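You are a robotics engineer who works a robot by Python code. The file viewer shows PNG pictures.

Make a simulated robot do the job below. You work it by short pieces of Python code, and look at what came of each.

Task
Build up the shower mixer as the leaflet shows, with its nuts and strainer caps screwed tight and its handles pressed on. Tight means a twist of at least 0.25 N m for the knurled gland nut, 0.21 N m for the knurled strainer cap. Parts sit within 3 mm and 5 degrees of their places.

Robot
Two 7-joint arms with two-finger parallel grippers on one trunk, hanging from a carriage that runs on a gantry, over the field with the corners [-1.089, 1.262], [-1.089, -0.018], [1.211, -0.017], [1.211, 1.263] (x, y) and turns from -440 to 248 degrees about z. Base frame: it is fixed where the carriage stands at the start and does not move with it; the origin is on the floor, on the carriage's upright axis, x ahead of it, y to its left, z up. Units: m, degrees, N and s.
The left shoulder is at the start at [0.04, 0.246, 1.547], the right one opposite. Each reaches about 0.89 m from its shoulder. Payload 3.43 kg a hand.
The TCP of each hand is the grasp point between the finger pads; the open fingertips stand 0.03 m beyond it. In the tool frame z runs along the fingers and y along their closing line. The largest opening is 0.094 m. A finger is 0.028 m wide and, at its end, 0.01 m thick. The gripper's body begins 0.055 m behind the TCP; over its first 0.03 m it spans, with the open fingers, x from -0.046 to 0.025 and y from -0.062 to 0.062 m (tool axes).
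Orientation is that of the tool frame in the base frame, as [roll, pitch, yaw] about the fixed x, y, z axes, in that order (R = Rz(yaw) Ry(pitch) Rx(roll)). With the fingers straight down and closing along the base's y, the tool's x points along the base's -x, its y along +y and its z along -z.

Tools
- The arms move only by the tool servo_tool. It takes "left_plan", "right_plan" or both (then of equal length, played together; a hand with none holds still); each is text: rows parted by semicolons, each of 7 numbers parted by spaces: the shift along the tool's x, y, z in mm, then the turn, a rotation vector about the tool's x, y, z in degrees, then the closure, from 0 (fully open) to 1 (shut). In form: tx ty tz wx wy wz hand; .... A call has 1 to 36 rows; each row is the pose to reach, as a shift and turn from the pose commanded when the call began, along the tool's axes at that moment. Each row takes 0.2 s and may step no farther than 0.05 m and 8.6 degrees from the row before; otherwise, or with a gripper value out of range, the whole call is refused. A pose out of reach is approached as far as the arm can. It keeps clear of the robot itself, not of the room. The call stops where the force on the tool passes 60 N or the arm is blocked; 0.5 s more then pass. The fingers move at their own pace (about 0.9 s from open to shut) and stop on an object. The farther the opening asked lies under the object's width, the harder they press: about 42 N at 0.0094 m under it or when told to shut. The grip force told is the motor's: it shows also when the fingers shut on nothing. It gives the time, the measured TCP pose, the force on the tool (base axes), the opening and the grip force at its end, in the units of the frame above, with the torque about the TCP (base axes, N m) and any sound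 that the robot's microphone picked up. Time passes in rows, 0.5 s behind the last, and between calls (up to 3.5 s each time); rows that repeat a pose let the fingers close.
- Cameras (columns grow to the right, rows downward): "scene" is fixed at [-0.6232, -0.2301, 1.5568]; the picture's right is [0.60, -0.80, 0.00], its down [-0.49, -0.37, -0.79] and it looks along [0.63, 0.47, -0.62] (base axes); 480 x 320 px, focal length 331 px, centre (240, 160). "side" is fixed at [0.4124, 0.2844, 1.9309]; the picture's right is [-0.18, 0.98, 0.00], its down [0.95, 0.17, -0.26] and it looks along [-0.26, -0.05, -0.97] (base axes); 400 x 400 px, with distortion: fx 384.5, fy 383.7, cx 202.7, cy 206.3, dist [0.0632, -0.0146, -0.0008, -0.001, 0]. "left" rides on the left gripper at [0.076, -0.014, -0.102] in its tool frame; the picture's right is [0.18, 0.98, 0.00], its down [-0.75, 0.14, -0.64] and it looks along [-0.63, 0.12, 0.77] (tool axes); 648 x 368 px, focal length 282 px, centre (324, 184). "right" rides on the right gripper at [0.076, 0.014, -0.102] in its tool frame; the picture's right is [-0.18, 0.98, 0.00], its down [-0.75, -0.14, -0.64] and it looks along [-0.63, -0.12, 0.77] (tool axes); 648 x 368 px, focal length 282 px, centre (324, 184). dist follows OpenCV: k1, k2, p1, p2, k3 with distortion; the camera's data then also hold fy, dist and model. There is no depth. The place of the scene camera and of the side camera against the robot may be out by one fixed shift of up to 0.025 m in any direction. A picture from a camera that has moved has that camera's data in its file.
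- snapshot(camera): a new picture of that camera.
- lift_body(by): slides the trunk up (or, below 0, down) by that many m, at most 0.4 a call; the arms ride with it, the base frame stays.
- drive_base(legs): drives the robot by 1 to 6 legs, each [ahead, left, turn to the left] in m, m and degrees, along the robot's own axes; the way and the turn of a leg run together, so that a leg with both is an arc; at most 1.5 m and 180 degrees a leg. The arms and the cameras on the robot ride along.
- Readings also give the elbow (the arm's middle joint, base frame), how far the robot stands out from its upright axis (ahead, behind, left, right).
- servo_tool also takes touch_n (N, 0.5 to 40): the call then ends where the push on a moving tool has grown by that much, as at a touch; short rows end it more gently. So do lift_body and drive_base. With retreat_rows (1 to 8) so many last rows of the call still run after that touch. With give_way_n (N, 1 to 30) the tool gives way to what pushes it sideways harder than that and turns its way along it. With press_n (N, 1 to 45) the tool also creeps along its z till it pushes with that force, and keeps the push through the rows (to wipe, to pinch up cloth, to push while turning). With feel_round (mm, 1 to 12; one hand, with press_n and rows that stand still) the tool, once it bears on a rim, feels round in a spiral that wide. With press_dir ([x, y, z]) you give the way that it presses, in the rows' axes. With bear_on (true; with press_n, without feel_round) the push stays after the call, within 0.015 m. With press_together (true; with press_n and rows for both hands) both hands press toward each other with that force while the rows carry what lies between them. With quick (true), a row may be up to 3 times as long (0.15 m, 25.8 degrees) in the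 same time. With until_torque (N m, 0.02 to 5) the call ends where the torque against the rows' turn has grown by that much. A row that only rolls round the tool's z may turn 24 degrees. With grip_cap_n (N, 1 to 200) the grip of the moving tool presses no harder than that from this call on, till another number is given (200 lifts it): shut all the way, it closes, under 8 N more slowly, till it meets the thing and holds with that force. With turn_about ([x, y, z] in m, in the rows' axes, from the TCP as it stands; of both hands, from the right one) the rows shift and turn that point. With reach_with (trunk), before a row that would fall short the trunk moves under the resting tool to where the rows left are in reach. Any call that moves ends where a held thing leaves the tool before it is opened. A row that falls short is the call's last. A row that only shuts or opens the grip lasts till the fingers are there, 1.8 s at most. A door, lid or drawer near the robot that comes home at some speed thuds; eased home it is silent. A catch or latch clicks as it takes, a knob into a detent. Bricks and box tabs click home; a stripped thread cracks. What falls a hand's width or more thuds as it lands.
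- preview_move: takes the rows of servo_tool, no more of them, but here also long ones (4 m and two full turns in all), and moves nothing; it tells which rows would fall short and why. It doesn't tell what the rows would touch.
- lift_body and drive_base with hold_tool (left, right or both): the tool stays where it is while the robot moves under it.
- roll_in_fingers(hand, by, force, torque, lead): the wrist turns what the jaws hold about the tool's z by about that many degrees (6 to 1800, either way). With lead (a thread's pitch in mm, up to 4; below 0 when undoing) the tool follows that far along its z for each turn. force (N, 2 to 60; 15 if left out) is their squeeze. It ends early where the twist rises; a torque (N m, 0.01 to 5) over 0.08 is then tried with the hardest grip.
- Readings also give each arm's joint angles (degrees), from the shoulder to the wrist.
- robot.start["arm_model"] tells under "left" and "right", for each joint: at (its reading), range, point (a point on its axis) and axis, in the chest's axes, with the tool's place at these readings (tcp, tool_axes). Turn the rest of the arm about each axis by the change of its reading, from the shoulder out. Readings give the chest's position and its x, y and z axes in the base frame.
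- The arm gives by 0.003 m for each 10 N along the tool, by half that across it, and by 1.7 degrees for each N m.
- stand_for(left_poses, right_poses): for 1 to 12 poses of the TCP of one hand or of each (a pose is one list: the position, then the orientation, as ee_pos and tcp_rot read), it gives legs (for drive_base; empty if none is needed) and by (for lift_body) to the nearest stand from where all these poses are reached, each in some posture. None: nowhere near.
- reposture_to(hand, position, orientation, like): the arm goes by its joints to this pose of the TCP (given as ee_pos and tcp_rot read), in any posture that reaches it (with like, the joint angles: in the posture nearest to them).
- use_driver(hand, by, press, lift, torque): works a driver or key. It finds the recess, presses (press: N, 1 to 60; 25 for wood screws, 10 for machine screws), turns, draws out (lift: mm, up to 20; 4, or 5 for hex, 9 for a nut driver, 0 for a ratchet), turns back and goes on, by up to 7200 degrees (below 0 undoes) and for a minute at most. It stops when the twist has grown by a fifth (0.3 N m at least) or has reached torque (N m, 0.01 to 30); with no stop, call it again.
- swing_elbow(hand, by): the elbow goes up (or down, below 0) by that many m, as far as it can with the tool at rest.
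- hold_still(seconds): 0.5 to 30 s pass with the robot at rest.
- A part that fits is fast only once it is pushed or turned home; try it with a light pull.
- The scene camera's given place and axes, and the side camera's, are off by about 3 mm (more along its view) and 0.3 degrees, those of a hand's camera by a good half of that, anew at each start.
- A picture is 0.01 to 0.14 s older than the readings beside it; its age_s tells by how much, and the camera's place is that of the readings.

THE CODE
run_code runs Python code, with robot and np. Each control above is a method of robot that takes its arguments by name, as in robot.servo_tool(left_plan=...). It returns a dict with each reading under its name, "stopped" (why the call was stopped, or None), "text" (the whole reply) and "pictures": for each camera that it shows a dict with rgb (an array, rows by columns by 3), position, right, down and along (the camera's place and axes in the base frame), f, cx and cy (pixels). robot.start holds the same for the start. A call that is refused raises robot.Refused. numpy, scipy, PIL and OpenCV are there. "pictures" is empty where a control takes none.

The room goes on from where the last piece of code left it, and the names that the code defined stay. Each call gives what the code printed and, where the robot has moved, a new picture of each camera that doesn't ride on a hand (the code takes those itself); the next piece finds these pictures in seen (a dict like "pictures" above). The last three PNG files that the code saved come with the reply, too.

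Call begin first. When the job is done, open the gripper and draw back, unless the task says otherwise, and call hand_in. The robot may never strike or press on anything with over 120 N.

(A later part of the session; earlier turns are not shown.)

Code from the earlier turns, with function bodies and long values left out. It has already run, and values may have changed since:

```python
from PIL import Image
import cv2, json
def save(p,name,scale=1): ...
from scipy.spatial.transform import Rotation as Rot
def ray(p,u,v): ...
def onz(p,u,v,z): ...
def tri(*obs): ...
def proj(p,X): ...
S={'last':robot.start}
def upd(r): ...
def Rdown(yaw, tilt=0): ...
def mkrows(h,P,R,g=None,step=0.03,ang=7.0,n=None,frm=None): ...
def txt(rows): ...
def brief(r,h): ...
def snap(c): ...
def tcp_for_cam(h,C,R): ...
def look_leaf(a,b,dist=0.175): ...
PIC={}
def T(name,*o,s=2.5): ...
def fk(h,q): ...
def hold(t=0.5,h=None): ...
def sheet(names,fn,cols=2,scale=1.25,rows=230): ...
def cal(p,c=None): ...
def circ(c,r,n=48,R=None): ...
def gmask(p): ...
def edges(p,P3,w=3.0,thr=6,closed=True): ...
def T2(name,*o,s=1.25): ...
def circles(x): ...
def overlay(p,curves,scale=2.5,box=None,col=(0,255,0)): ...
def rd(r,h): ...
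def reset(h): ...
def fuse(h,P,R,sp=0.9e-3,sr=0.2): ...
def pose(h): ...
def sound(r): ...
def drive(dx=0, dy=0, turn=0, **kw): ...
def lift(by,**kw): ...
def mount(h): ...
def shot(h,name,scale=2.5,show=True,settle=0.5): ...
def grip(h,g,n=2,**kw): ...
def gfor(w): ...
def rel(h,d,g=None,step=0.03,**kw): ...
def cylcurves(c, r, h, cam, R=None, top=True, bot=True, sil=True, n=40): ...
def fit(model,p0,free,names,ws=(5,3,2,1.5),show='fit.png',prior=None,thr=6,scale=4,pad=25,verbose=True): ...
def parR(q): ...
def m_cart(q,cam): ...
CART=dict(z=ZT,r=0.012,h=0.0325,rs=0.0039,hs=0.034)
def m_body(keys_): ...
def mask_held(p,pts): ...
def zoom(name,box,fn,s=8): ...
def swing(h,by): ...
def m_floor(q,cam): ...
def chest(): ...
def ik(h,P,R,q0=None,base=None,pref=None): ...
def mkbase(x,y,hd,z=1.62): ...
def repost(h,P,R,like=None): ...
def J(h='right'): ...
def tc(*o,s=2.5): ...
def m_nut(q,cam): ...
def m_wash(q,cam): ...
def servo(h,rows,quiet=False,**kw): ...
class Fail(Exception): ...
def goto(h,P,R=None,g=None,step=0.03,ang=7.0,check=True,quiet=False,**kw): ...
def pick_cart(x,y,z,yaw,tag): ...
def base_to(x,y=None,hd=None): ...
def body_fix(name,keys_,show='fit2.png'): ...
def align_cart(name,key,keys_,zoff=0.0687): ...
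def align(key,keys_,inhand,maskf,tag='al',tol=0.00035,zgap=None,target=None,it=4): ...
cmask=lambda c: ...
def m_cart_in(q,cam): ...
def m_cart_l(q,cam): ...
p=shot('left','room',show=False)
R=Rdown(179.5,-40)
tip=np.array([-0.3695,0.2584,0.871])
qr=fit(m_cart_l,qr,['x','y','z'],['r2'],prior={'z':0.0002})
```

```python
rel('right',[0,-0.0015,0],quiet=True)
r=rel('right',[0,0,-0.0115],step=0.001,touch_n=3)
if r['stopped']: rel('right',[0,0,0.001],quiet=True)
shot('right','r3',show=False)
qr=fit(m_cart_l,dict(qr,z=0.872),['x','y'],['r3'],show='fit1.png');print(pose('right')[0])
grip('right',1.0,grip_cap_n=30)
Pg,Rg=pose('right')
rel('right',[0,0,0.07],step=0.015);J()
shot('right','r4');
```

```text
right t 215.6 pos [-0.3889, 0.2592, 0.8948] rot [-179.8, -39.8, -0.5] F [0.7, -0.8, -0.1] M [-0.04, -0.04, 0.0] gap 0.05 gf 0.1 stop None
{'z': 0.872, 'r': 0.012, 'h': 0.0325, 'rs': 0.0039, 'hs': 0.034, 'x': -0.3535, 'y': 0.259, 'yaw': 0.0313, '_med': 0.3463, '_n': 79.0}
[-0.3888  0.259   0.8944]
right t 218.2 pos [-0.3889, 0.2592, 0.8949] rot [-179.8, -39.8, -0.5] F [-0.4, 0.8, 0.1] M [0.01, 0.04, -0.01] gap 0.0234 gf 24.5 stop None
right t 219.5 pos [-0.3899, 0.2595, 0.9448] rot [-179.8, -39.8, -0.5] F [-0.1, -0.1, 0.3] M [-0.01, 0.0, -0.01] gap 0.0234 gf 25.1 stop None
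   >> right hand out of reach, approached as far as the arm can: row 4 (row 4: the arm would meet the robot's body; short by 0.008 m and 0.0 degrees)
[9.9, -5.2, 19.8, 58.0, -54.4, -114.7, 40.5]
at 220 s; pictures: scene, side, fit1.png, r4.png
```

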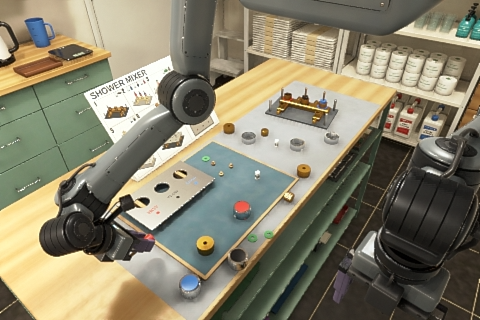

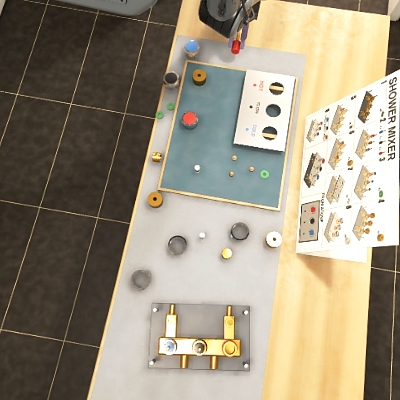

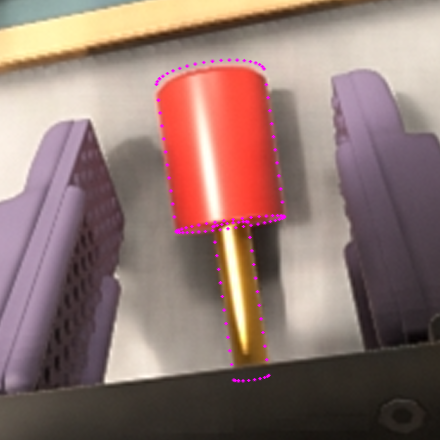

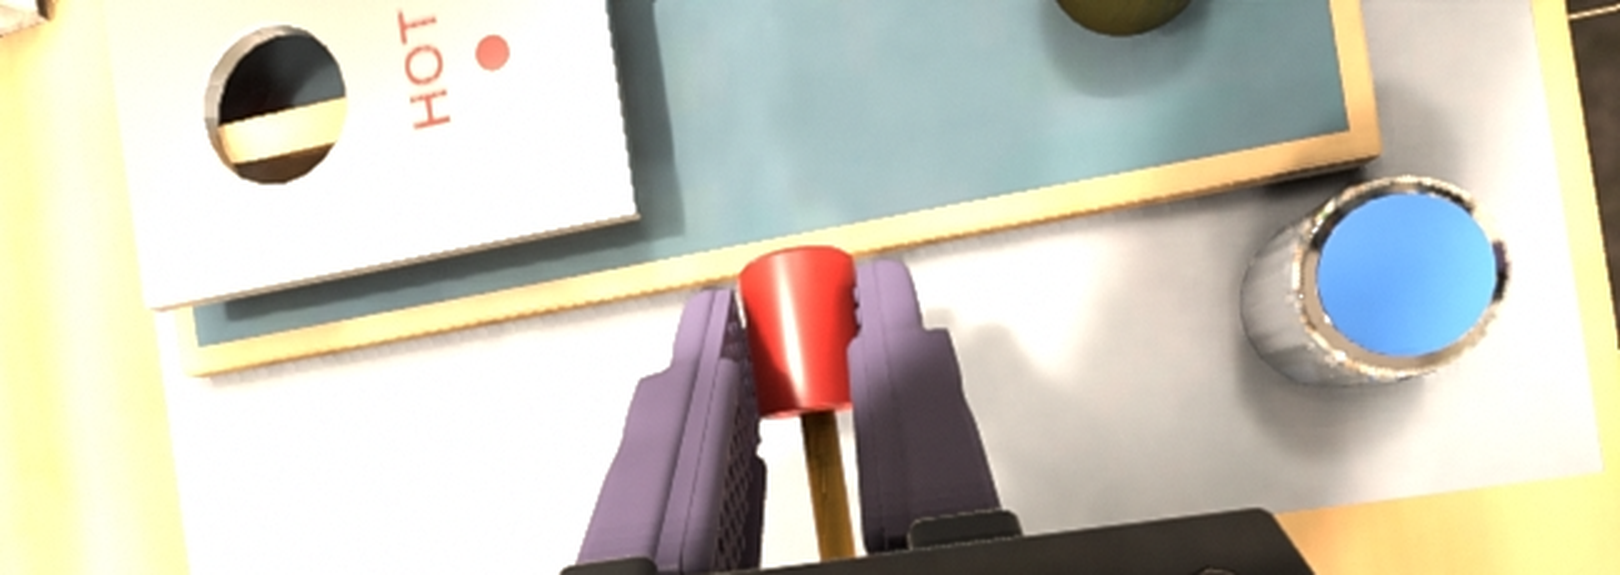

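```python
bin_=Rg.inv().apply(np.array([-0.3545,0.259,0.872])-Pg);ain=Rg.inv().apply([-1,0.009,0]);print(bin_,ain)
goto('right',[-0.43,0.265,1.0],Rdown(180,-5),quiet=True);J()
Rp=Rdown(180,50);print(Rp.apply(ain))
B=np.array([-0.53,0.27,0.860])
goto('right',B-Rp.apply(bin_)+[0,0,0.06],Rp);J()
shot('right','r5',show=False);P,R=pose('right');b=P+R.apply(bin_)
q=fit(m_cart,dict(CART,x=b[0],y=b[1],z=b[2],ax=0,ay=0),['x','y','z','ay'],['r5'],ws=(3,2,1.5));print(b)
```

```text
[ 0.0119 -0.0003  0.0392] [-0.7662 -0.0027 -0.6427]
[-4.4, -4.9, 17.0, 92.9, -68.9, -95.3, 49.3]
[-0.0001  0.0027  1.    ]
right t 223.7 pos [-0.5067, 0.2683, 0.9557] rot [179.7, 50.1, -0.3] F [0.1, -0.2, 0.8] M [0.0, 0.04, 0.01] gap 0.0116 gf 0.1 stop stopped in row 8 (right hand): the held thing left the tool; the commanded pose is now the measured one
   >> stopped in row 8 (right hand): the held thing left the tool; the commanded pose is now the measured one
[-10.8, 29.7, -36.7, 87.4, 18.9, -21.4, 33.3]
{'z': 0.9232, 'r': 0.012, 'h': 0.0325, 'rs': 0.0039, 'hs': 0.034, 'x': -0.5249, 'y': 0.2682, 'ax': 0.0, 'ay': 0.0004, '_med': 0.4194, '_n': 30.0}
[-0.5285  0.2688  0.9219]
at 224 s; pictures: scene, side, fit.png
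```

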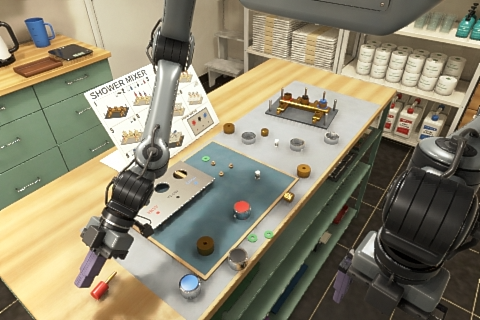

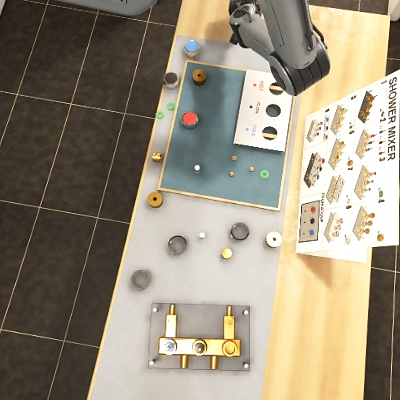

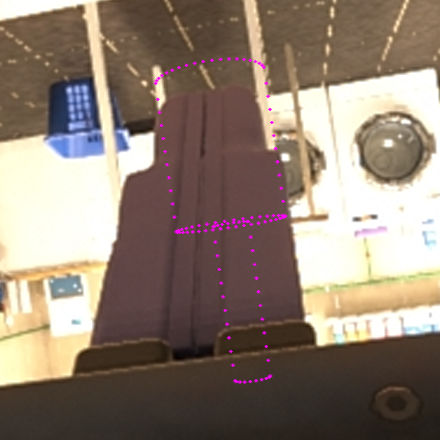

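```python
print(S['last']['text'])
s0=seen['scene'];hold(1.0);s1=snap('scene')
Image.fromarray(np.hstack([cv2.resize(s['rgb'][230:320,50:170],None,fx=6,fy=6,interpolation=cv2.INTER_CUBIC) for s in(s0,s1)])).save('z.png')
goto('right',[-0.50,0.265,1.0],Rdown(180,0),g=0);J()
shot('right','r6');
```

```text
time: 224.4
left_ee_pos: [-0.3338, -0.2285, 1.1214]
left_tcp_rot: [179.8, 0.2, -4.2]
left_wrist_force: [0.6, 1.4, 0.3]
left_mean force: [0.16, -0.29, -0.09]
left_moment: [0.02, -0.01, -0.01]
left_finger_gap: 0.0937
left_gripper_force: 0.1
left_joint angles: [-35.7, 7.8, -6.8, 136.1, 12.5, -99.8, -3.8]
left_elbow: [0.0197, -0.2953, 1.279]
right_ee_pos: [-0.5068, 0.2683, 0.9558]
right_tcp_rot: [179.8, 49.9, -0.2]
right_wrist_force: [-0.6, -0.7, 0.0]
right_mean force: [-0.18, 0.09, 0.18]
right_moment: [0.0, 0.05, -0.03]
right_finger_gap: 0.0001
right_gripper_force: 0.1
right_joint angles: [-10.8, 29.7, -36.7, 87.4, 18.9, -21.4, 33.3]
right_elbow: [-0.0833, 0.4001, 1.2684]
trunk travel left (down, up): [-0.724, 0.057]
robot x, y, heading: [-0.0945, 0.0004, 177.1]
stands out: [0.454, 0.202, 0.346, 0.481]
chest position: [-0.0962, 0.001, 1.5699]
chest axes: [[-0.9988, 0.0483, 0.0], [-0.0483, -0.9988, 0.0], [0.0, 0.0, 1.0]]
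right t 227.6 pos [-0.4996, 0.2661, 1.0006] rot [180.0, 0.3, 0.4] F [-0.1, -1.1, 0.1] M [0.0, -0.03, 0.03] gap 0.0941 gf 0.0 stop None
[4.0, 4.9, 5.6, 83.6, -65.0, -85.1, 55.9]
at 228 s; pictures: scene, side, z.png, r6.png
```

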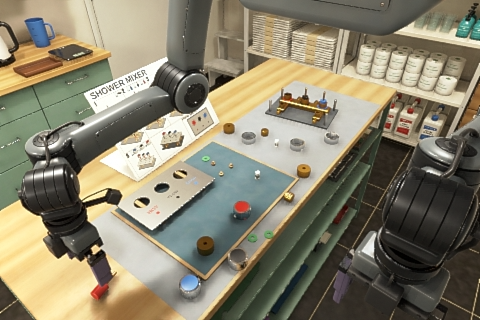

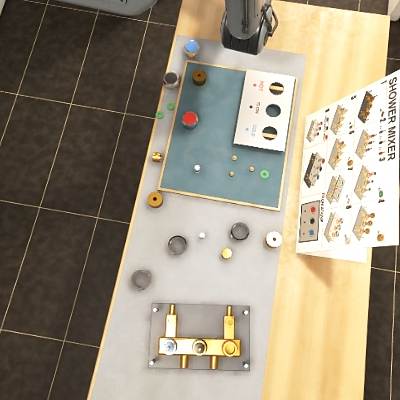

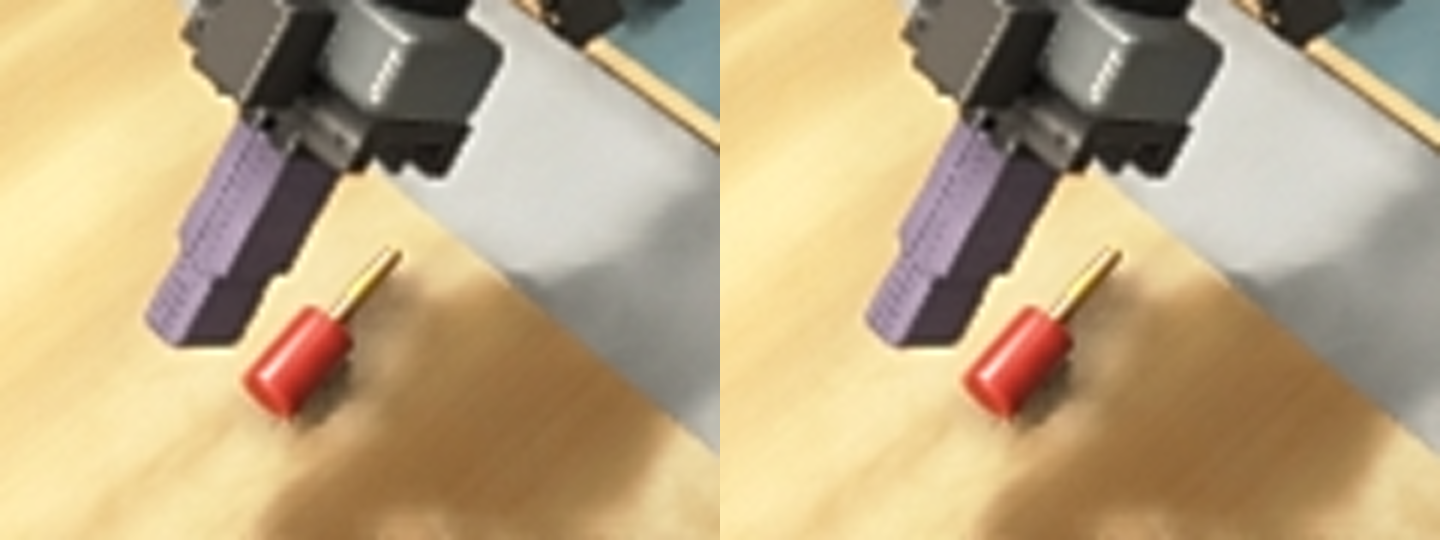

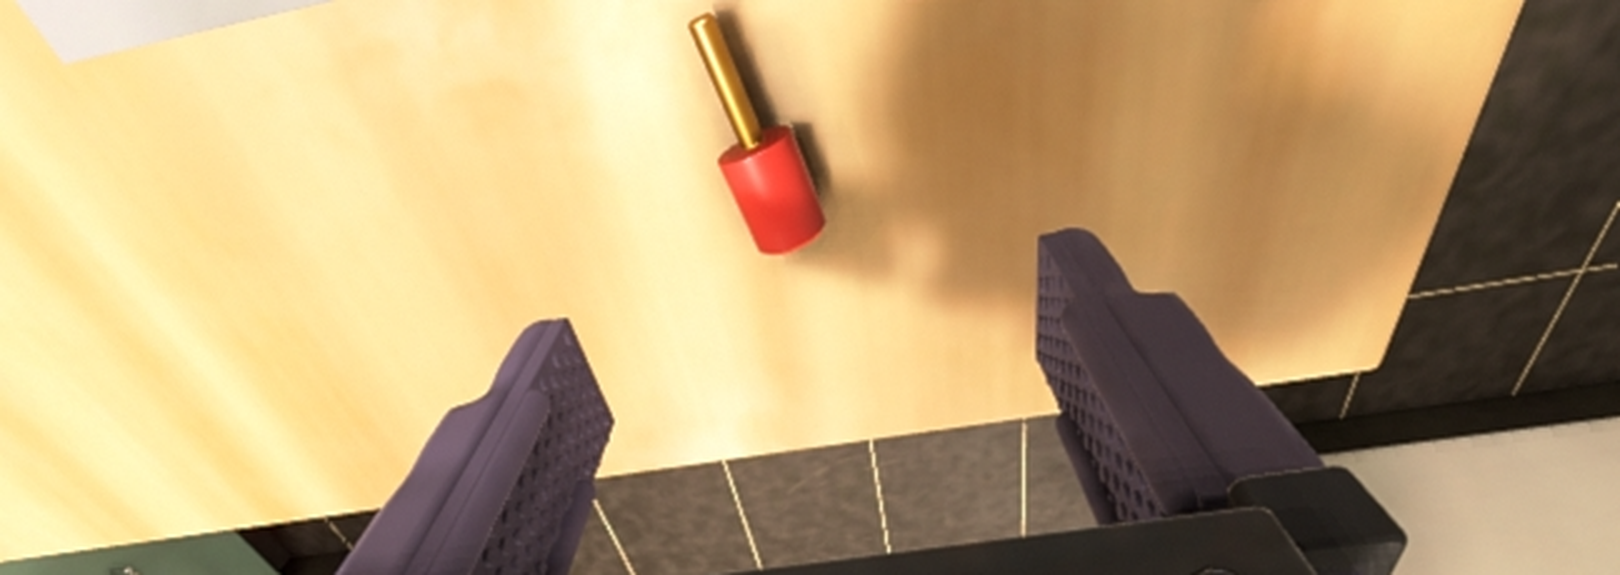

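```python
a=onz(cal(PIC['r6']),793/2.5,238/2.5,0.872);b=onz(cal(PIC['r6']),702/2.5,18/2.5,0.872);print(a,b)
qr=fit(m_cart_l,dict(CART,x=a[0],y=a[1],z=0.872,yaw=np.arctan2(*(b-a)[[1,0]])/100),['x','y','yaw'],['r6']);print(np.degrees(qr['yaw']*100))
for bs in [(-0.25,0,90,1.62),(-0.35,0,90,1.62),(-0.35,0,90,1.55)]:
    print(bs,'pick',*ik('left',[-0.49,0.27,0.892],Rdown(8),base=mkbase(*bs)))
    for yw in (0,30,60):
        print('   ',yw,*ik('left',[bs[0]+0.03,0.27,1.02],Rdown(yw,90),base=mkbase(*bs)))
    print('   right',*ik('right',[bs[0]+0.05,0.27,1.07],Rdown(130),base=mkbase(*bs)))
```

```text
[-0.5183  0.2741  0.872 ] [-0.4517  0.2869  0.872 ]
{'z': 0.872, 'r': 0.012, 'h': 0.0325, 'rs': 0.0039, 'hs': 0.034, 'x': -0.5186, 'y': 0.2741, 'yaw': 0.002, '_med': 0.245, '_n': 119.0}
11.471056288024402
(-0.25, 0, 90, 1.62) pick [ -9.6  21.7 -25.3  75.9 -26.5 -54.5 -30.4] 0.0001
    0 [ 14.7  11.1 -53.5  38.8 -59.5  47.4 -28.5] 0.0013
    30 [ -6.6 -11.4  23.8  37.8 -81.    0.8 -63.2] 0.0004
    60 [   4.8    0.3 -109.9   33.4   81.     6.3   58.3] 0.0007
   right [-11.8   9.9 -39.5 106.3   0.1 -91.    0.4] 0.0002
(-0.35, 0, 90, 1.62) pick [ -4.9  15.7 -37.5  73.8 -18.3 -58.9 -26.8] 0.0001
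    0 [ 14.7  11.1 -53.5  38.8 -59.5  47.4 -28.5] 0.0013
    30 [ -6.6 -11.4  23.8  37.8 -81.    0.8 -63.2] 0.0004
    60 [   4.8    0.3 -109.9   33.4   81.     6.3   58.3] 0.0007
   right [-11.8   9.9 -39.5 106.3   0.1 -91.    0.4] 0.0002
(-0.35, 0, 90, 1.55) pick [-13.5  14.3 -27.4  91.2 -19.4 -71.6 -33.5] 0.0002
    0 [ -2.    5.9 -13.5  60.8 -81.   11.7 -31. ] 0.0004
    30 [-22.3   6.4 -17.2  80.7 -46.3  23.1 -23.4] 0.0004
    60 [  10.6   14.4 -110.5   69.7   78.9    2.2   37.6] 0.0003
   right [ -10.7   10.6  -41.1  117.1    3.8 -102.1   -1.5] 0.0002
at 228 s; pictures: fit.png
```

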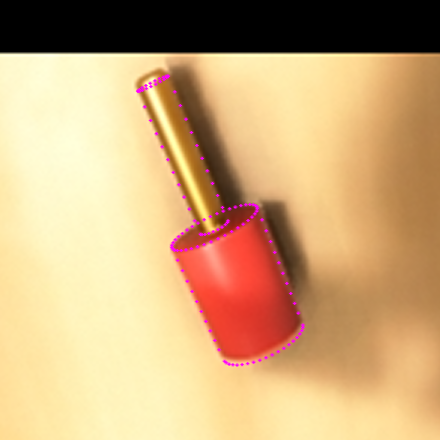

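```python
bs=mkbase(-0.35,0,90,1.6)
for C in [(-0.35,0.30,1.05),(-0.40,0.38,1.08),(-0.35,0.38,1.12)]:
  for yw,t in [(0,55),(20,60),(35,65),(45,70)]:
    RL=Rdown(yw,t);a=RL.apply([-1,0,0]);PL=np.array(C)-RL.apply([0,0,0.019])
    ql=ik('left',PL,RL,base=bs)
    out=[]
    for roll in (90,135,180):
        RR=Rdown(yw,t-90)*Rot.from_euler('z',-(roll-yw),degrees=True)
        out.append(ik('right',np.array(C)+a*0.052,RR,base=bs))
    print(C,yw,t,ql[0],'|',*[o[0] for o in out[:2]],[o[1] for o in out])
```

```text
(-0.35, 0.3, 1.05) 0 55 [ -0.7  25.1 -32.8  92.7 -57.2 -11.4   1.6] | [ 13.3  33.9 -50.7 107.  -57.4 -29.9 116.9] [ 14.4  34.6 -52.2 107.1 -56.5 -29.4  72.5] [0.0002, 0.0002, 0.0002]
(-0.35, 0.3, 1.05) 20 60 [-12.8  27.5 -34.   99.6 -32.8  -8.    3.7] | [ 27.   29.  -58.6  99.1 -71.3 -25.5 132.3] [ 27.7  29.3 -59.7  99.3 -70.6 -25.   87.6] [0.0002, 0.0002, 0.0002]
(-0.35, 0.3, 1.05) 35 65 [-19.8  26.3 -37.5 100.7 -12.8  -2.9   2.6] | [ 35.2  23.9 -65.   94.  -78.9 -25.  141.9] [ 35.7  24.1 -65.9  94.1 -78.3 -24.5  97.1] [0.0002, 0.0002, 0.0002]
(-0.35, 0.3, 1.05) 45 70 [-22.1  24.5 -42.4  98.4   2.    4.1   2.7] | [  -9.9  -12.5  -21.2  101.5   11.4 -105.4    9.3] [ -10.1  -12.9  -20.5  101.6    9.7 -105.3  -34.7] [0.0002, 0.0002, 0.0002]
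(-0.4, 0.38, 1.08) 0 55 [  7.6  22.3 -21.4  84.6 -72.  -10.8   1.9] | [ 26.6  23.3 -52.   95.1 -64.6 -28.7 122.5] [ 27.5  23.9 -53.4  95.2 -63.8 -28.   78.2] [0.0002, 0.0002, 0.0002]
(-0.4, 0.38, 1.08) 20 60 [ -5.   27.8 -24.5  96.3 -46.   -6.6   9.6] | [ 35.5  15.9 -53.5  83.  -79.2 -25.9 131.2] [ 36.   16.2 -54.4  83.2 -78.6 -25.3  86.5] [0.0002, 0.0002, 0.0002]
(-0.4, 0.38, 1.08) 35 65 [-13.1  28.5 -28.5 100.7 -24.2  -4.2  10.8] | [   4.2  -20.   -17.9   88.1   24.4 -106.2   -2.7] [ 46.7  12.7 -66.3  76.6 -81.  -19.5  95. ] [0.0003, 0.0002, 0.0002]
(-0.4, 0.38, 1.08) 45 70 [-17.   27.2 -32.5 100.6  -8.9   0.2   9.9] | [   5.1  -18.8  -19.8   87.5    9.6 -106.8   14. ] [   4.9  -19.1  -19.1   87.5    7.6 -106.8  -29.8] [0.0002, 0.0002, 0.0003]
(-0.35, 0.38, 1.12) 0 55 [ 12.6  25.4 -33.2  93.2 -64.5 -10.3  14.4] | [ 30.7  33.  -52.9 104.6 -67.5 -22.3 130.5] [ 31.4  33.4 -54.  104.7 -66.8 -21.9  85.8] [0.0002, 0.0002, 0.0002]
(-0.35, 0.38, 1.12) 20 60 [  0.2  30.1 -35.2 103.7 -38.7 -12.3  18.6] | [ 40.   25.7 -56.3  93.9 -81.  -17.8 138.5] [ 40.   25.7 -56.3  93.9 -81.  -17.8  93.5] [0.0002, 0.0002, 0.0002]
(-0.35, 0.38, 1.12) 35 65 [ -9.2  28.8 -36.9 107.3 -18.  -12.7  14.6] | [ 52.9  22.7 -71.1  88.9 -81.  -10.9 146.8] [ 52.9  22.7 -71.1  88.9 -81.  -10.9 101.8] [0.0003, 0.0003, 0.0003]
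(-0.35, 0.38, 1.12) 45 70 [-14.2  26.1 -39.5 106.8  -3.1  -8.7  10. ] | [   2.3  -18.5  -13.5   97.4    0.1 -112.    16.3] [   2.3  -18.5  -13.4   97.4    0.1 -112.   -28.7] [0.155, 0.155, 0.0003]
at 228 s; pictures: none, as the robot has not moved
```

```python
goto('right',[-0.40,0.26,1.08],Rdown(180,0),quiet=True);J()
lift(0.03)
drive(turn=-87)
base_to(-0.35,0.0)
C0=np.array([qr['x'],qr['y'],0.872]);ax=np.array([np.cos(qr['yaw']*100),np.sin(qr['yaw']*100),0]);Cc=C0+0.016*ax;yw=np.degrees(qr['yaw']*100)
goto('left',[Cc[0],Cc[1],1.03],Rdown(50),quiet=True);J('left')
goto('left',[Cc[0],Cc[1],0.94],Rdown(yw),g=gfor(0.05));J('left')
shot('left','s0')
ql=fit(m_cart_l,qr,['x','y','yaw'],['s0'])
```

```text
[-19.3, -5.2, 5.9, 118.8, -17.0, -99.6, 6.9]
chest [-0.0961, 0.0013, 1.6009] None [-0.3348, -0.2284, 1.1501] [-0.3994, 0.2595, 1.1078]
base [-0.0976, 0.0004, 87.8] None [-0.3286, 0.2384, 1.15] [0.1582, 0.3072, 1.1079]
base [-0.3515, -0.0019, 87.8] None [-0.581, 0.2376, 1.1504] [-0.0932, 0.3079, 1.108]
[-23.7, 8.2, -17.9, 109.9, -0.3, -84.8, -18.0]
left t 241.8 pos [-0.5019, 0.2769, 0.9406] rot [-179.8, -0.1, -168.5] F [0.6, -0.2, 0.3] M [0.0, -0.02, -0.04] gap 0.0504 gf 0.1 stop None
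[-16.5, 12.6, -21.7, 91.9, -16.3, -71.4, -36.4]
{'z': 0.872, 'r': 0.012, 'h': 0.0325, 'rs': 0.0039, 'hs': 0.034, 'x': -0.5194, 'y': 0.2741, 'yaw': 0.002, '_med': 0.2658, '_n': 94.0}
at 242 s; pictures: scene, side, s0.png, fit.png
```

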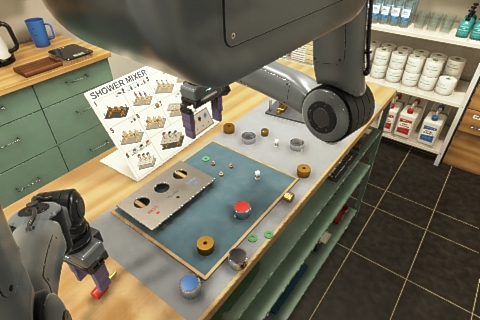

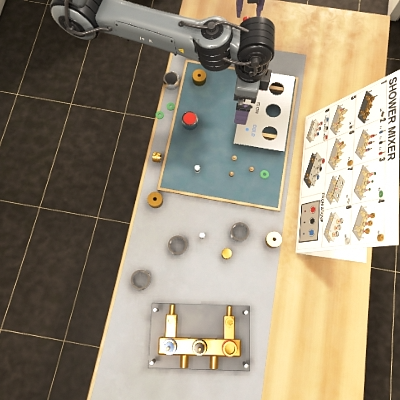

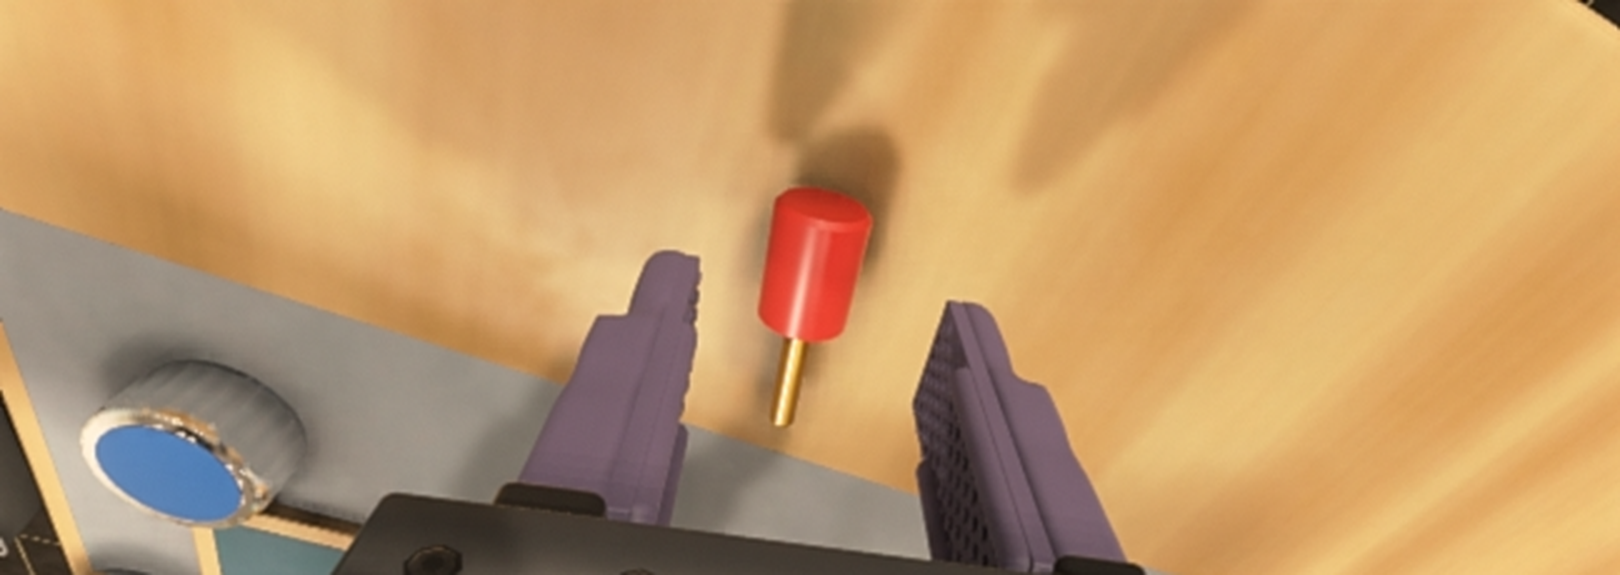

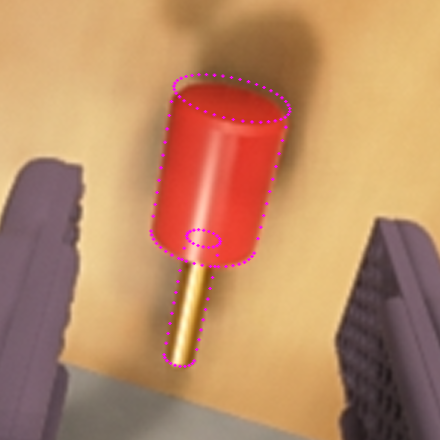

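```python
goto('left',[Cc[0],Cc[1],0.897],Rdown(yw),step=0.01,quiet=True)
r=rel('left',[0,0,-0.010],step=0.001,touch_n=3)
rel('left',[0,0,0.0007],quiet=True)
grip('left',1.0)
PgL,RgL=pose('left')
rel('left',[0,0,0.01])
shot('left','s1',show=False);hold(5,'left');shot('left','s2',show=False)
def pair(names,box,fn='z.png',s=5):
    Image.fromarray(np.hstack([cv2.resize(PIC[n]['rgb'][box[1]:box[3],box[0]:box[2]],None,fx=s,fy=s,interpolation=cv2.INTER_CUBIC) for n in names])).save(fn)
pair(['s1','s2'],(260,80,390,220))
```

```text
left t 246.5 pos [-0.5031, 0.2774, 0.8903] rot [-179.8, -0.1, -168.5] F [1.0, -1.7, 0.1] M [-0.01, -0.01, -0.02] gap 0.0502 gf 0.0 stop stopped in row 11 (left hand): the force on the tool changed by as much as was asked; the commanded pose now lies on the row's line, as far along as the tool got
   >> stopped in row 11 (left hand): the force on the tool changed by as much as was asked; the commanded pose now lies on the row's line, as far along as the tool got
left t 248.5 pos [-0.503, 0.2762, 0.8913] rot [-179.8, -0.1, -168.5] F [0.1, 0.7, 0.0] M [0.0, 0.0, 0.02] gap 0.0235 gf 42.1 stop None
left t 249.2 pos [-0.5035, 0.2761, 0.9008] rot [-179.7, -0.1, -168.5] F [0.3, 0.2, -0.2] M [0.01, -0.03, 0.02] gap 0.0235 gf 41.9 stop None
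left t 254.7 pos [-0.5035, 0.2762, 0.9008] rot [-179.8, -0.1, -168.5] F [0.3, -0.4, 0.3] M [0.02, 0.01, 0.01] gap 0.0235 gf 41.8 stop None
at 255 s; pictures: scene, side, z.png
```

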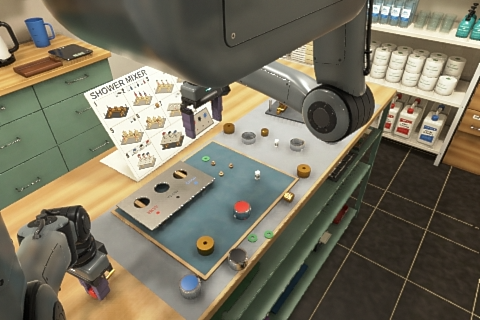

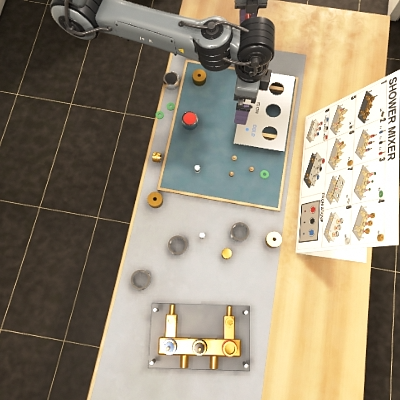

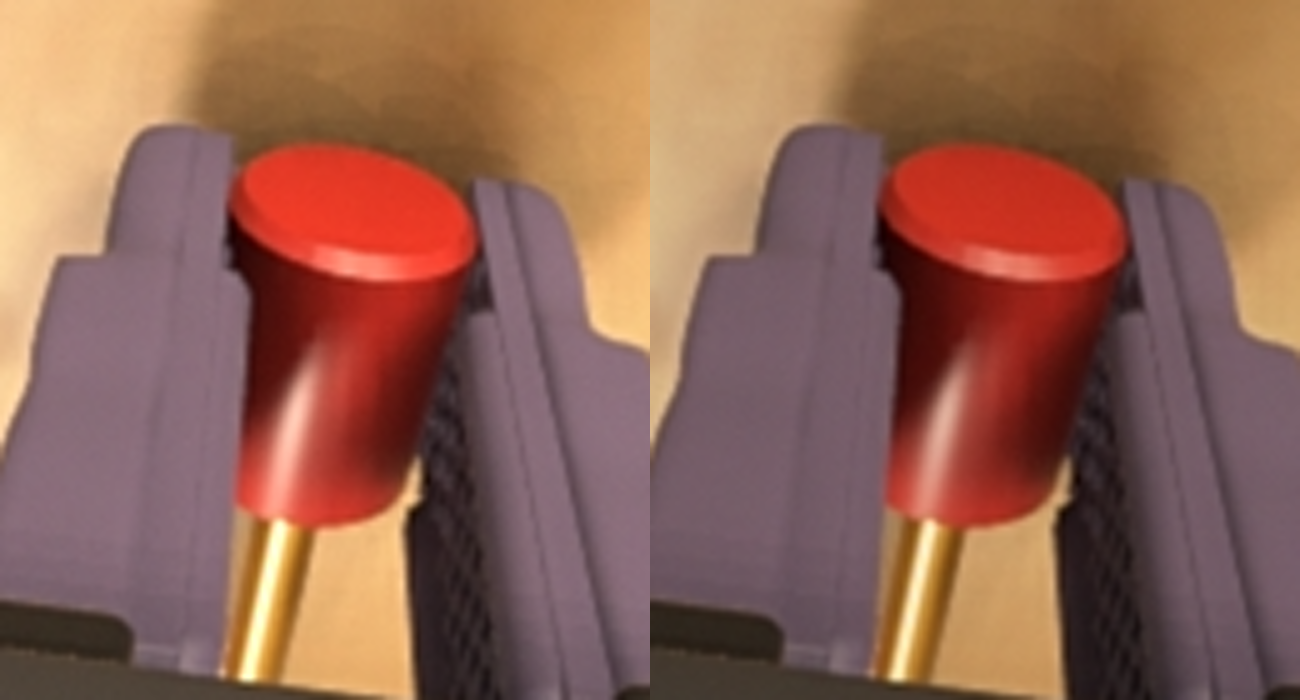

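```python
binL=RgL.inv().apply(C0-PgL);binL[1]=0;print(binL)
C=np.array([-0.43,0.27,0.95])
RL=Rdown(5,28);goto('left',np.array([-0.48,0.27,0.92])-RL.apply([0,0,0.019]),RL,ang=3,step=0.012);J('left')
shot('left','s3',show=False)
RL=Rdown(5,55);goto('left',C-RL.apply([0,0,0.019]),RL,ang=3,step=0.012);J('left')
shot('left','s4',show=False)
pair(['s2','s3','s4'],(260,80,390,220),s=4)
```

```text
[0.0157 0.     0.0192]
left t 257.5 pos [-0.4871, 0.27, 0.9365] rot [179.7, 28.3, -175.3] F [-0.1, 0.0, -0.6] M [-0.01, 0.03, -0.01] gap 0.0235 gf 42.0 stop None
[-18.3, 5.8, 2.4, 84.2, -55.3, -47.0, -35.5]
left t 260.3 pos [-0.4451, 0.2684, 0.9603] rot [179.7, 54.4, -175.2] F [0.6, -0.3, 0.3] M [-0.02, 0.03, 0.02] gap 0.0235 gf 41.2 stop None
[-13.0, 5.0, 8.6, 70.5, -73.9, -24.1, -35.3]
at 261 s; pictures: scene, side, z.png
```

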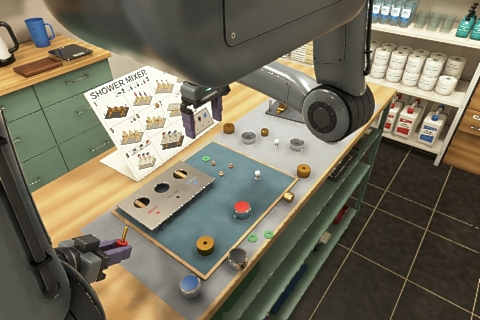

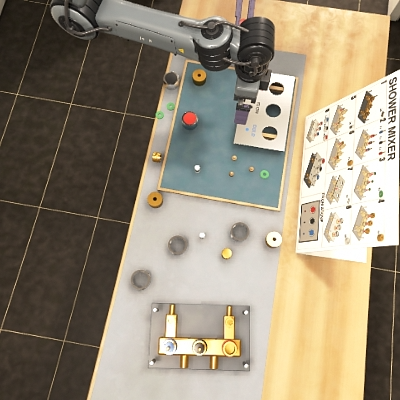

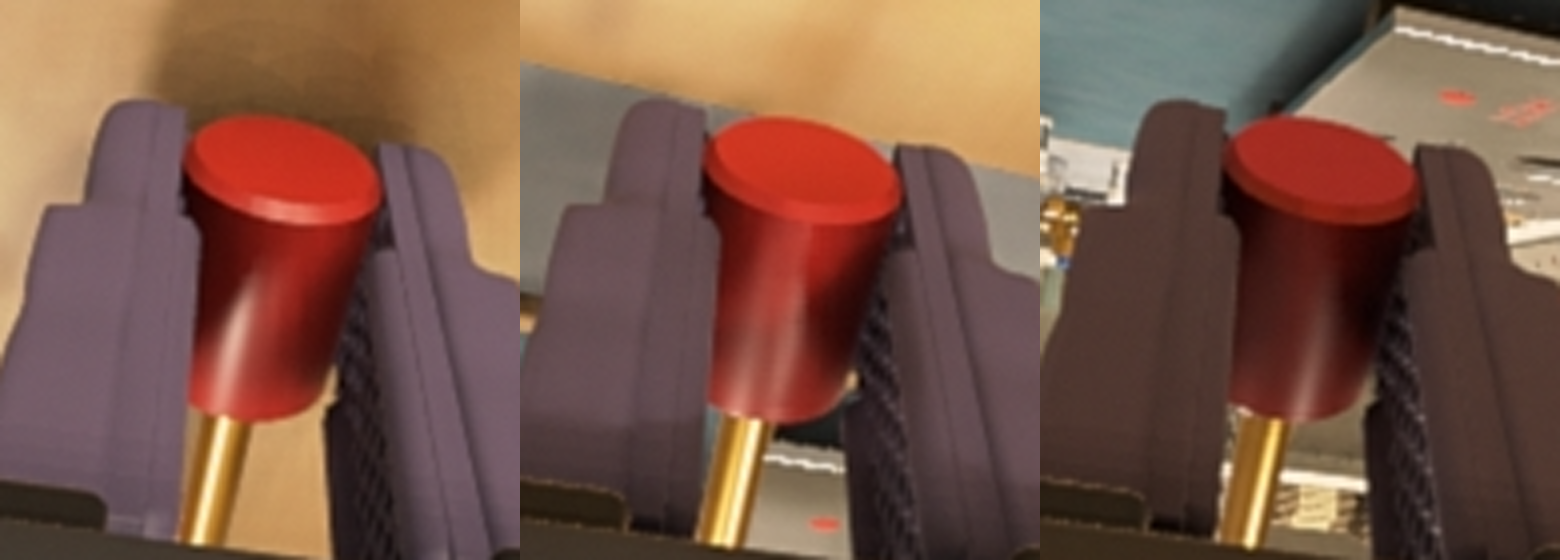

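```python
PL,RL=pose('left');Bc=PL+RL.apply(binL);a=RL.apply([-1,0,0]);print(Bc,a)
RR=Rdown(185,35.3);print(RR.apply([0,0,-1]))
print(ik('right',Bc+a*0.0687,RR));J()
goto('right',[-0.2,0.27,1.06],Rdown(135,15),g=gfor(0.035),quiet=True);J()
goto('right',Bc+a*(0.0687+0.055),RR,step=0.02);J()
shot('right','t0')
def m_cart_h(q,cam):
    R=q['R'];c=q['B']+R.apply([q['x'],q['y'],q['z']]);R=R*parR(q)
    return cylcurves(c,0.012,0.0325,cam,R,bot=False,sil=False)+cylcurves(c+R.apply([0,0,0.0325]),0.0039,0.035,cam,R,n=20)
def fitc(names,B,R,free):
    m=lambda q,cam:m_cart_h(dict(q,B=B,R=R),cam)
    return fit(m,dict(x=0,y=0,z=0,ax=0,ay=0),free,names,ws=(4,3,2,1.5))
RC=RR*Rot.from_euler('x',180,degrees=True)
q=fitc(['t0'],Bc,RC,['x','y'])
```

```text
[-0.4387  0.2686  0.9374] [0.5759 0.0494 0.816 ]
[0.5757 0.0504 0.8161]
(array([  5.4,  13.7, -47.6,  82.5, -49.1, -35.6,  -2.9]), 0.0001)
[-19.3, -4.9, 5.5, 118.7, -16.0, -99.6, 6.4]
[-29.5, 2.1, -6.6, 116.8, -30.5, -73.6, -10.3]
right t 265.5 pos [-0.368, 0.2748, 1.0395] rot [180.0, 35.4, 5.0] F [-0.5, -0.4, -0.7] M [0.03, -0.02, 0.0] gap 0.0345 gf 0.0 stop None
[-12.9, -9.3, -6.0, 91.2, -71.8, -63.7, -23.7]
{'x': -0.0003, 'y': -0.0002, 'z': 0.0, 'ax': 0.0, 'ay': 0.0, '_med': 0.3805, '_n': 62.0}
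at 266 s; pictures: scene, side, t0.png, fit.png
```

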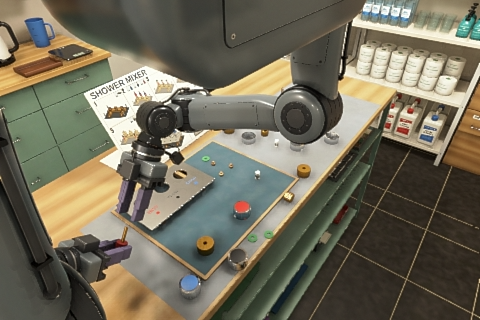

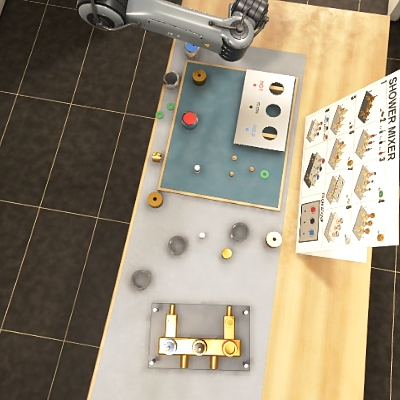

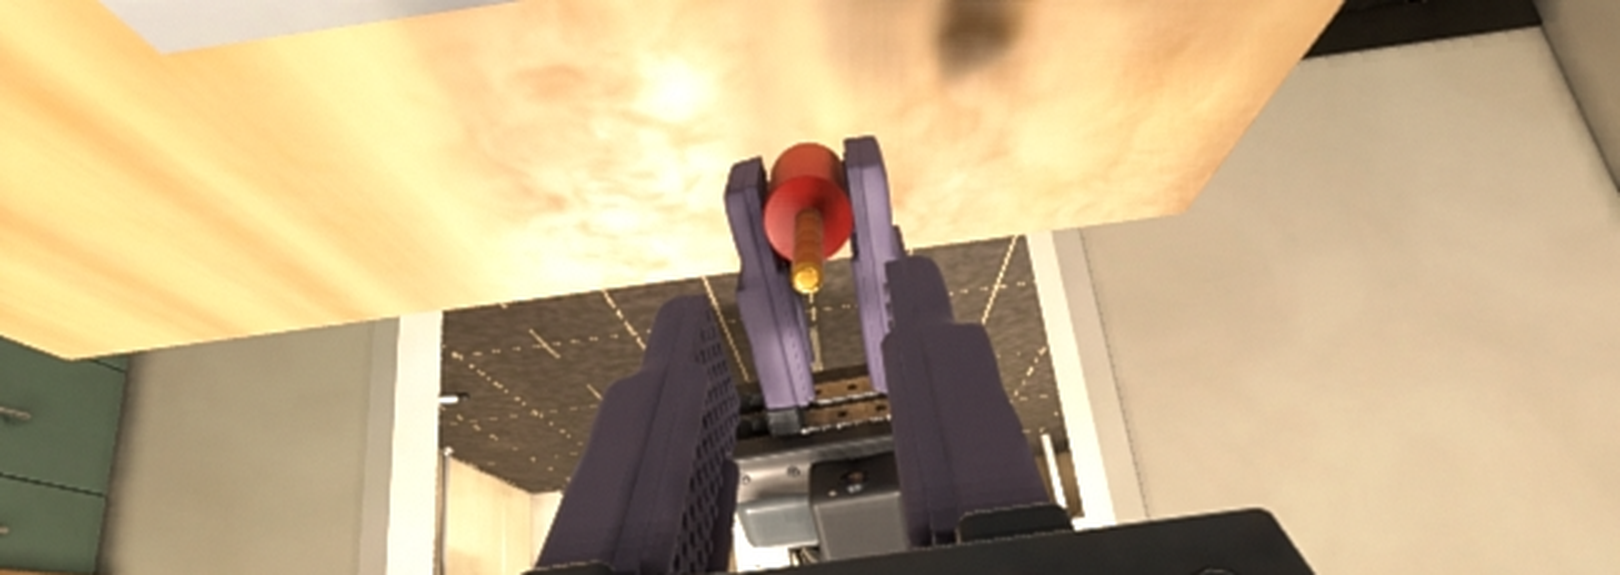

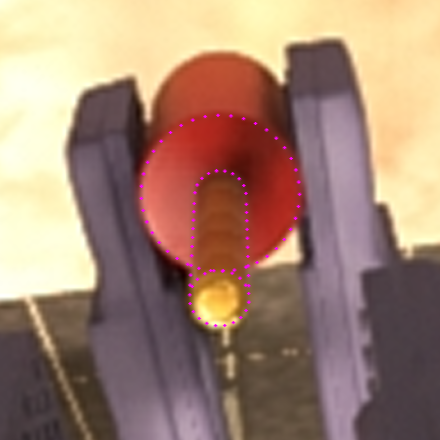

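```python
goto('right',Bc+a*0.0695,RR,step=0.008);J()
shot('right','t1',show=False)
q=fitc(['t1'],Bc,RC,['x','y','z'])
P,R=pose('right');print(R.inv().apply(Bc+RC.apply([q['x'],q['y'],q['z']])-P)*1000)
q=fitc(['t0','t1'],Bc,RC,['x','y','z','ax','ay'])
print(R.inv().apply(Bc+RC.apply([q['x'],q['y'],q['z']])-P)*1000)
```

```text
right t 267.7 pos [-0.3983, 0.2728, 0.9933] rot [179.9, 35.4, 4.9] F [-0.9, 0.6, -0.8] M [0.01, 0.01, -0.04] gap 0.0345 gf 0.0 stop None
[-11.1, -6.5, -14.7, 81.8, -53.3, -56.7, -34.8]
{'x': 0.0001, 'y': -0.0009, 'z': 0.0022, 'ax': 0.0, 'ay': 0.0, '_med': 0.3014, '_n': 57.0}
[-0.6951  1.2251 67.1739]
{'x': 0.0019, 'y': -0.0014, 'z': 0.0049, 'ax': -0.0156, 'ay': -0.0064, '_med': 0.3578, '_n': 106.0}
[ 1.0745  1.6873 64.4097]
at 268 s; pictures: scene, side, fit.png
```

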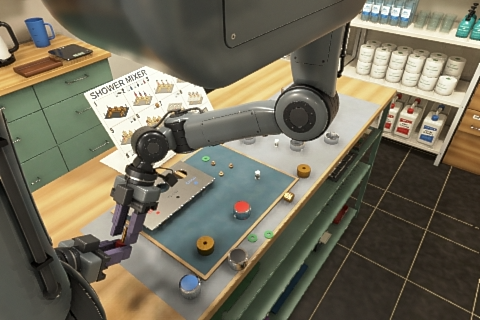

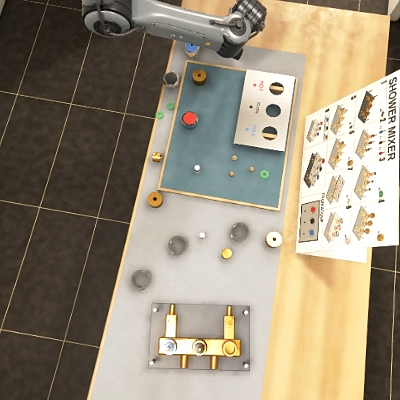

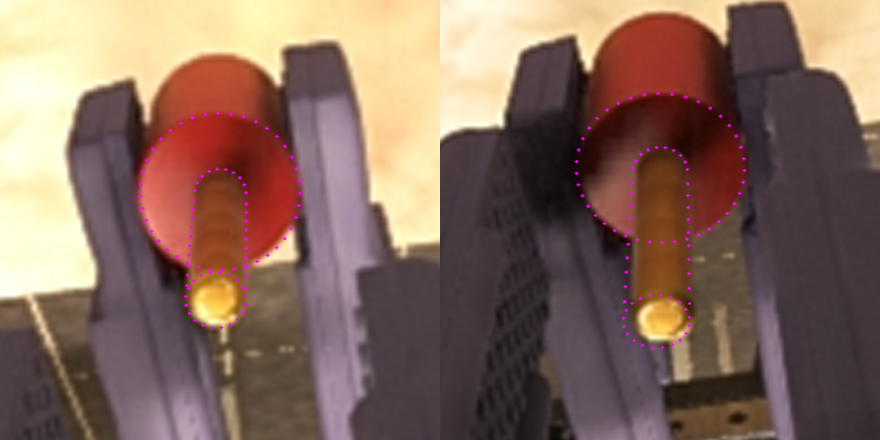

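```python
def trel(h,d,g=None,**kw):
    P,R=pose(h);return rel(h,R.apply(np.array(d)/1000),g=g,**kw)
trel('right',[-0.6,1.4,0],quiet=True)
r=grip('right',1.0,grip_cap_n=200);brief(r,'left')
if not 0.005<r['right_finger_gap']<0.009: raise Fail('grip')
grip('left',gfor(0.05))
trel('right',[0,0,-45],step=0.01)
trel('left',[0,0,-50],step=0.02)
goto('right',[-0.30,0.26,1.03],Rdown(130,0),ang=4,step=0.015);J()
shot('right','t2',show=False);P,R=pose('right');b=P+R.apply([0,0,0.068])
q=fit(m_cart,dict(CART,x=b[0],y=b[1],z=b[2]),['x','y','z'],['t2'],ws=(3,2,1.5),show='fit2.png');print(R.inv().apply([q['x'],q['y'],q['z']]-P))
pair(['g4','kc','t2'],(280,70,370,160))
```

```text
right t 269.8 pos [-0.3991, 0.2722, 0.9932] rot [179.9, 35.4, 4.9] F [0.2, -0.3, -0.3] M [-0.01, 0.03, 0.01] gap 0.0067 gf 42.4 stop None
left t 269.8 pos [-0.4451, 0.2687, 0.9601] rot [179.8, 54.4, -175.1] F [-0.3, 1.9, -1.0] M [-0.02, -0.03, 0.02] gap 0.0235 gf 42.5 stop None
left t 271.0 pos [-0.4451, 0.2685, 0.9601] rot [179.8, 54.4, -175.1] F [0.1, -0.3, -0.3] M [-0.01, 0.03, 0.0] gap 0.0502 gf 0.1 stop None
right t 272.6 pos [-0.3725, 0.2737, 1.0301] rot [179.9, 35.2, 4.7] F [-0.7, 0.2, -0.9] M [0.06, -0.01, -0.05] gap 0.0067 gf 42.2 stop None
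left t 273.6 pos [-0.4865, 0.2649, 0.991] rot [179.8, 54.4, -175.0] F [-0.5, 0.0, 0.4] M [0.0, -0.03, -0.03] gap 0.0502 gf 0.1 stop None
right t 277.4 pos [-0.2997, 0.261, 1.0294] rot [-179.8, 0.4, -49.8] F [-0.8, 1.1, -0.5] M [-0.01, 0.04, -0.06] gap 0.0067 gf 42.0 stop None
[-10.8, 10.4, -41.4, 102.7, -6.3, -87.3, 6.4]
{'z': 0.9596, 'r': 0.012, 'h': 0.0325, 'rs': 0.0039, 'hs': 0.034, 'x': -0.3008, 'y': 0.2633, '_med': 0.4047, '_n': 37.0}
[-0.0019 -0.001   0.0702]
at 278 s; pictures: scene, side, fit2.png, z.png
```

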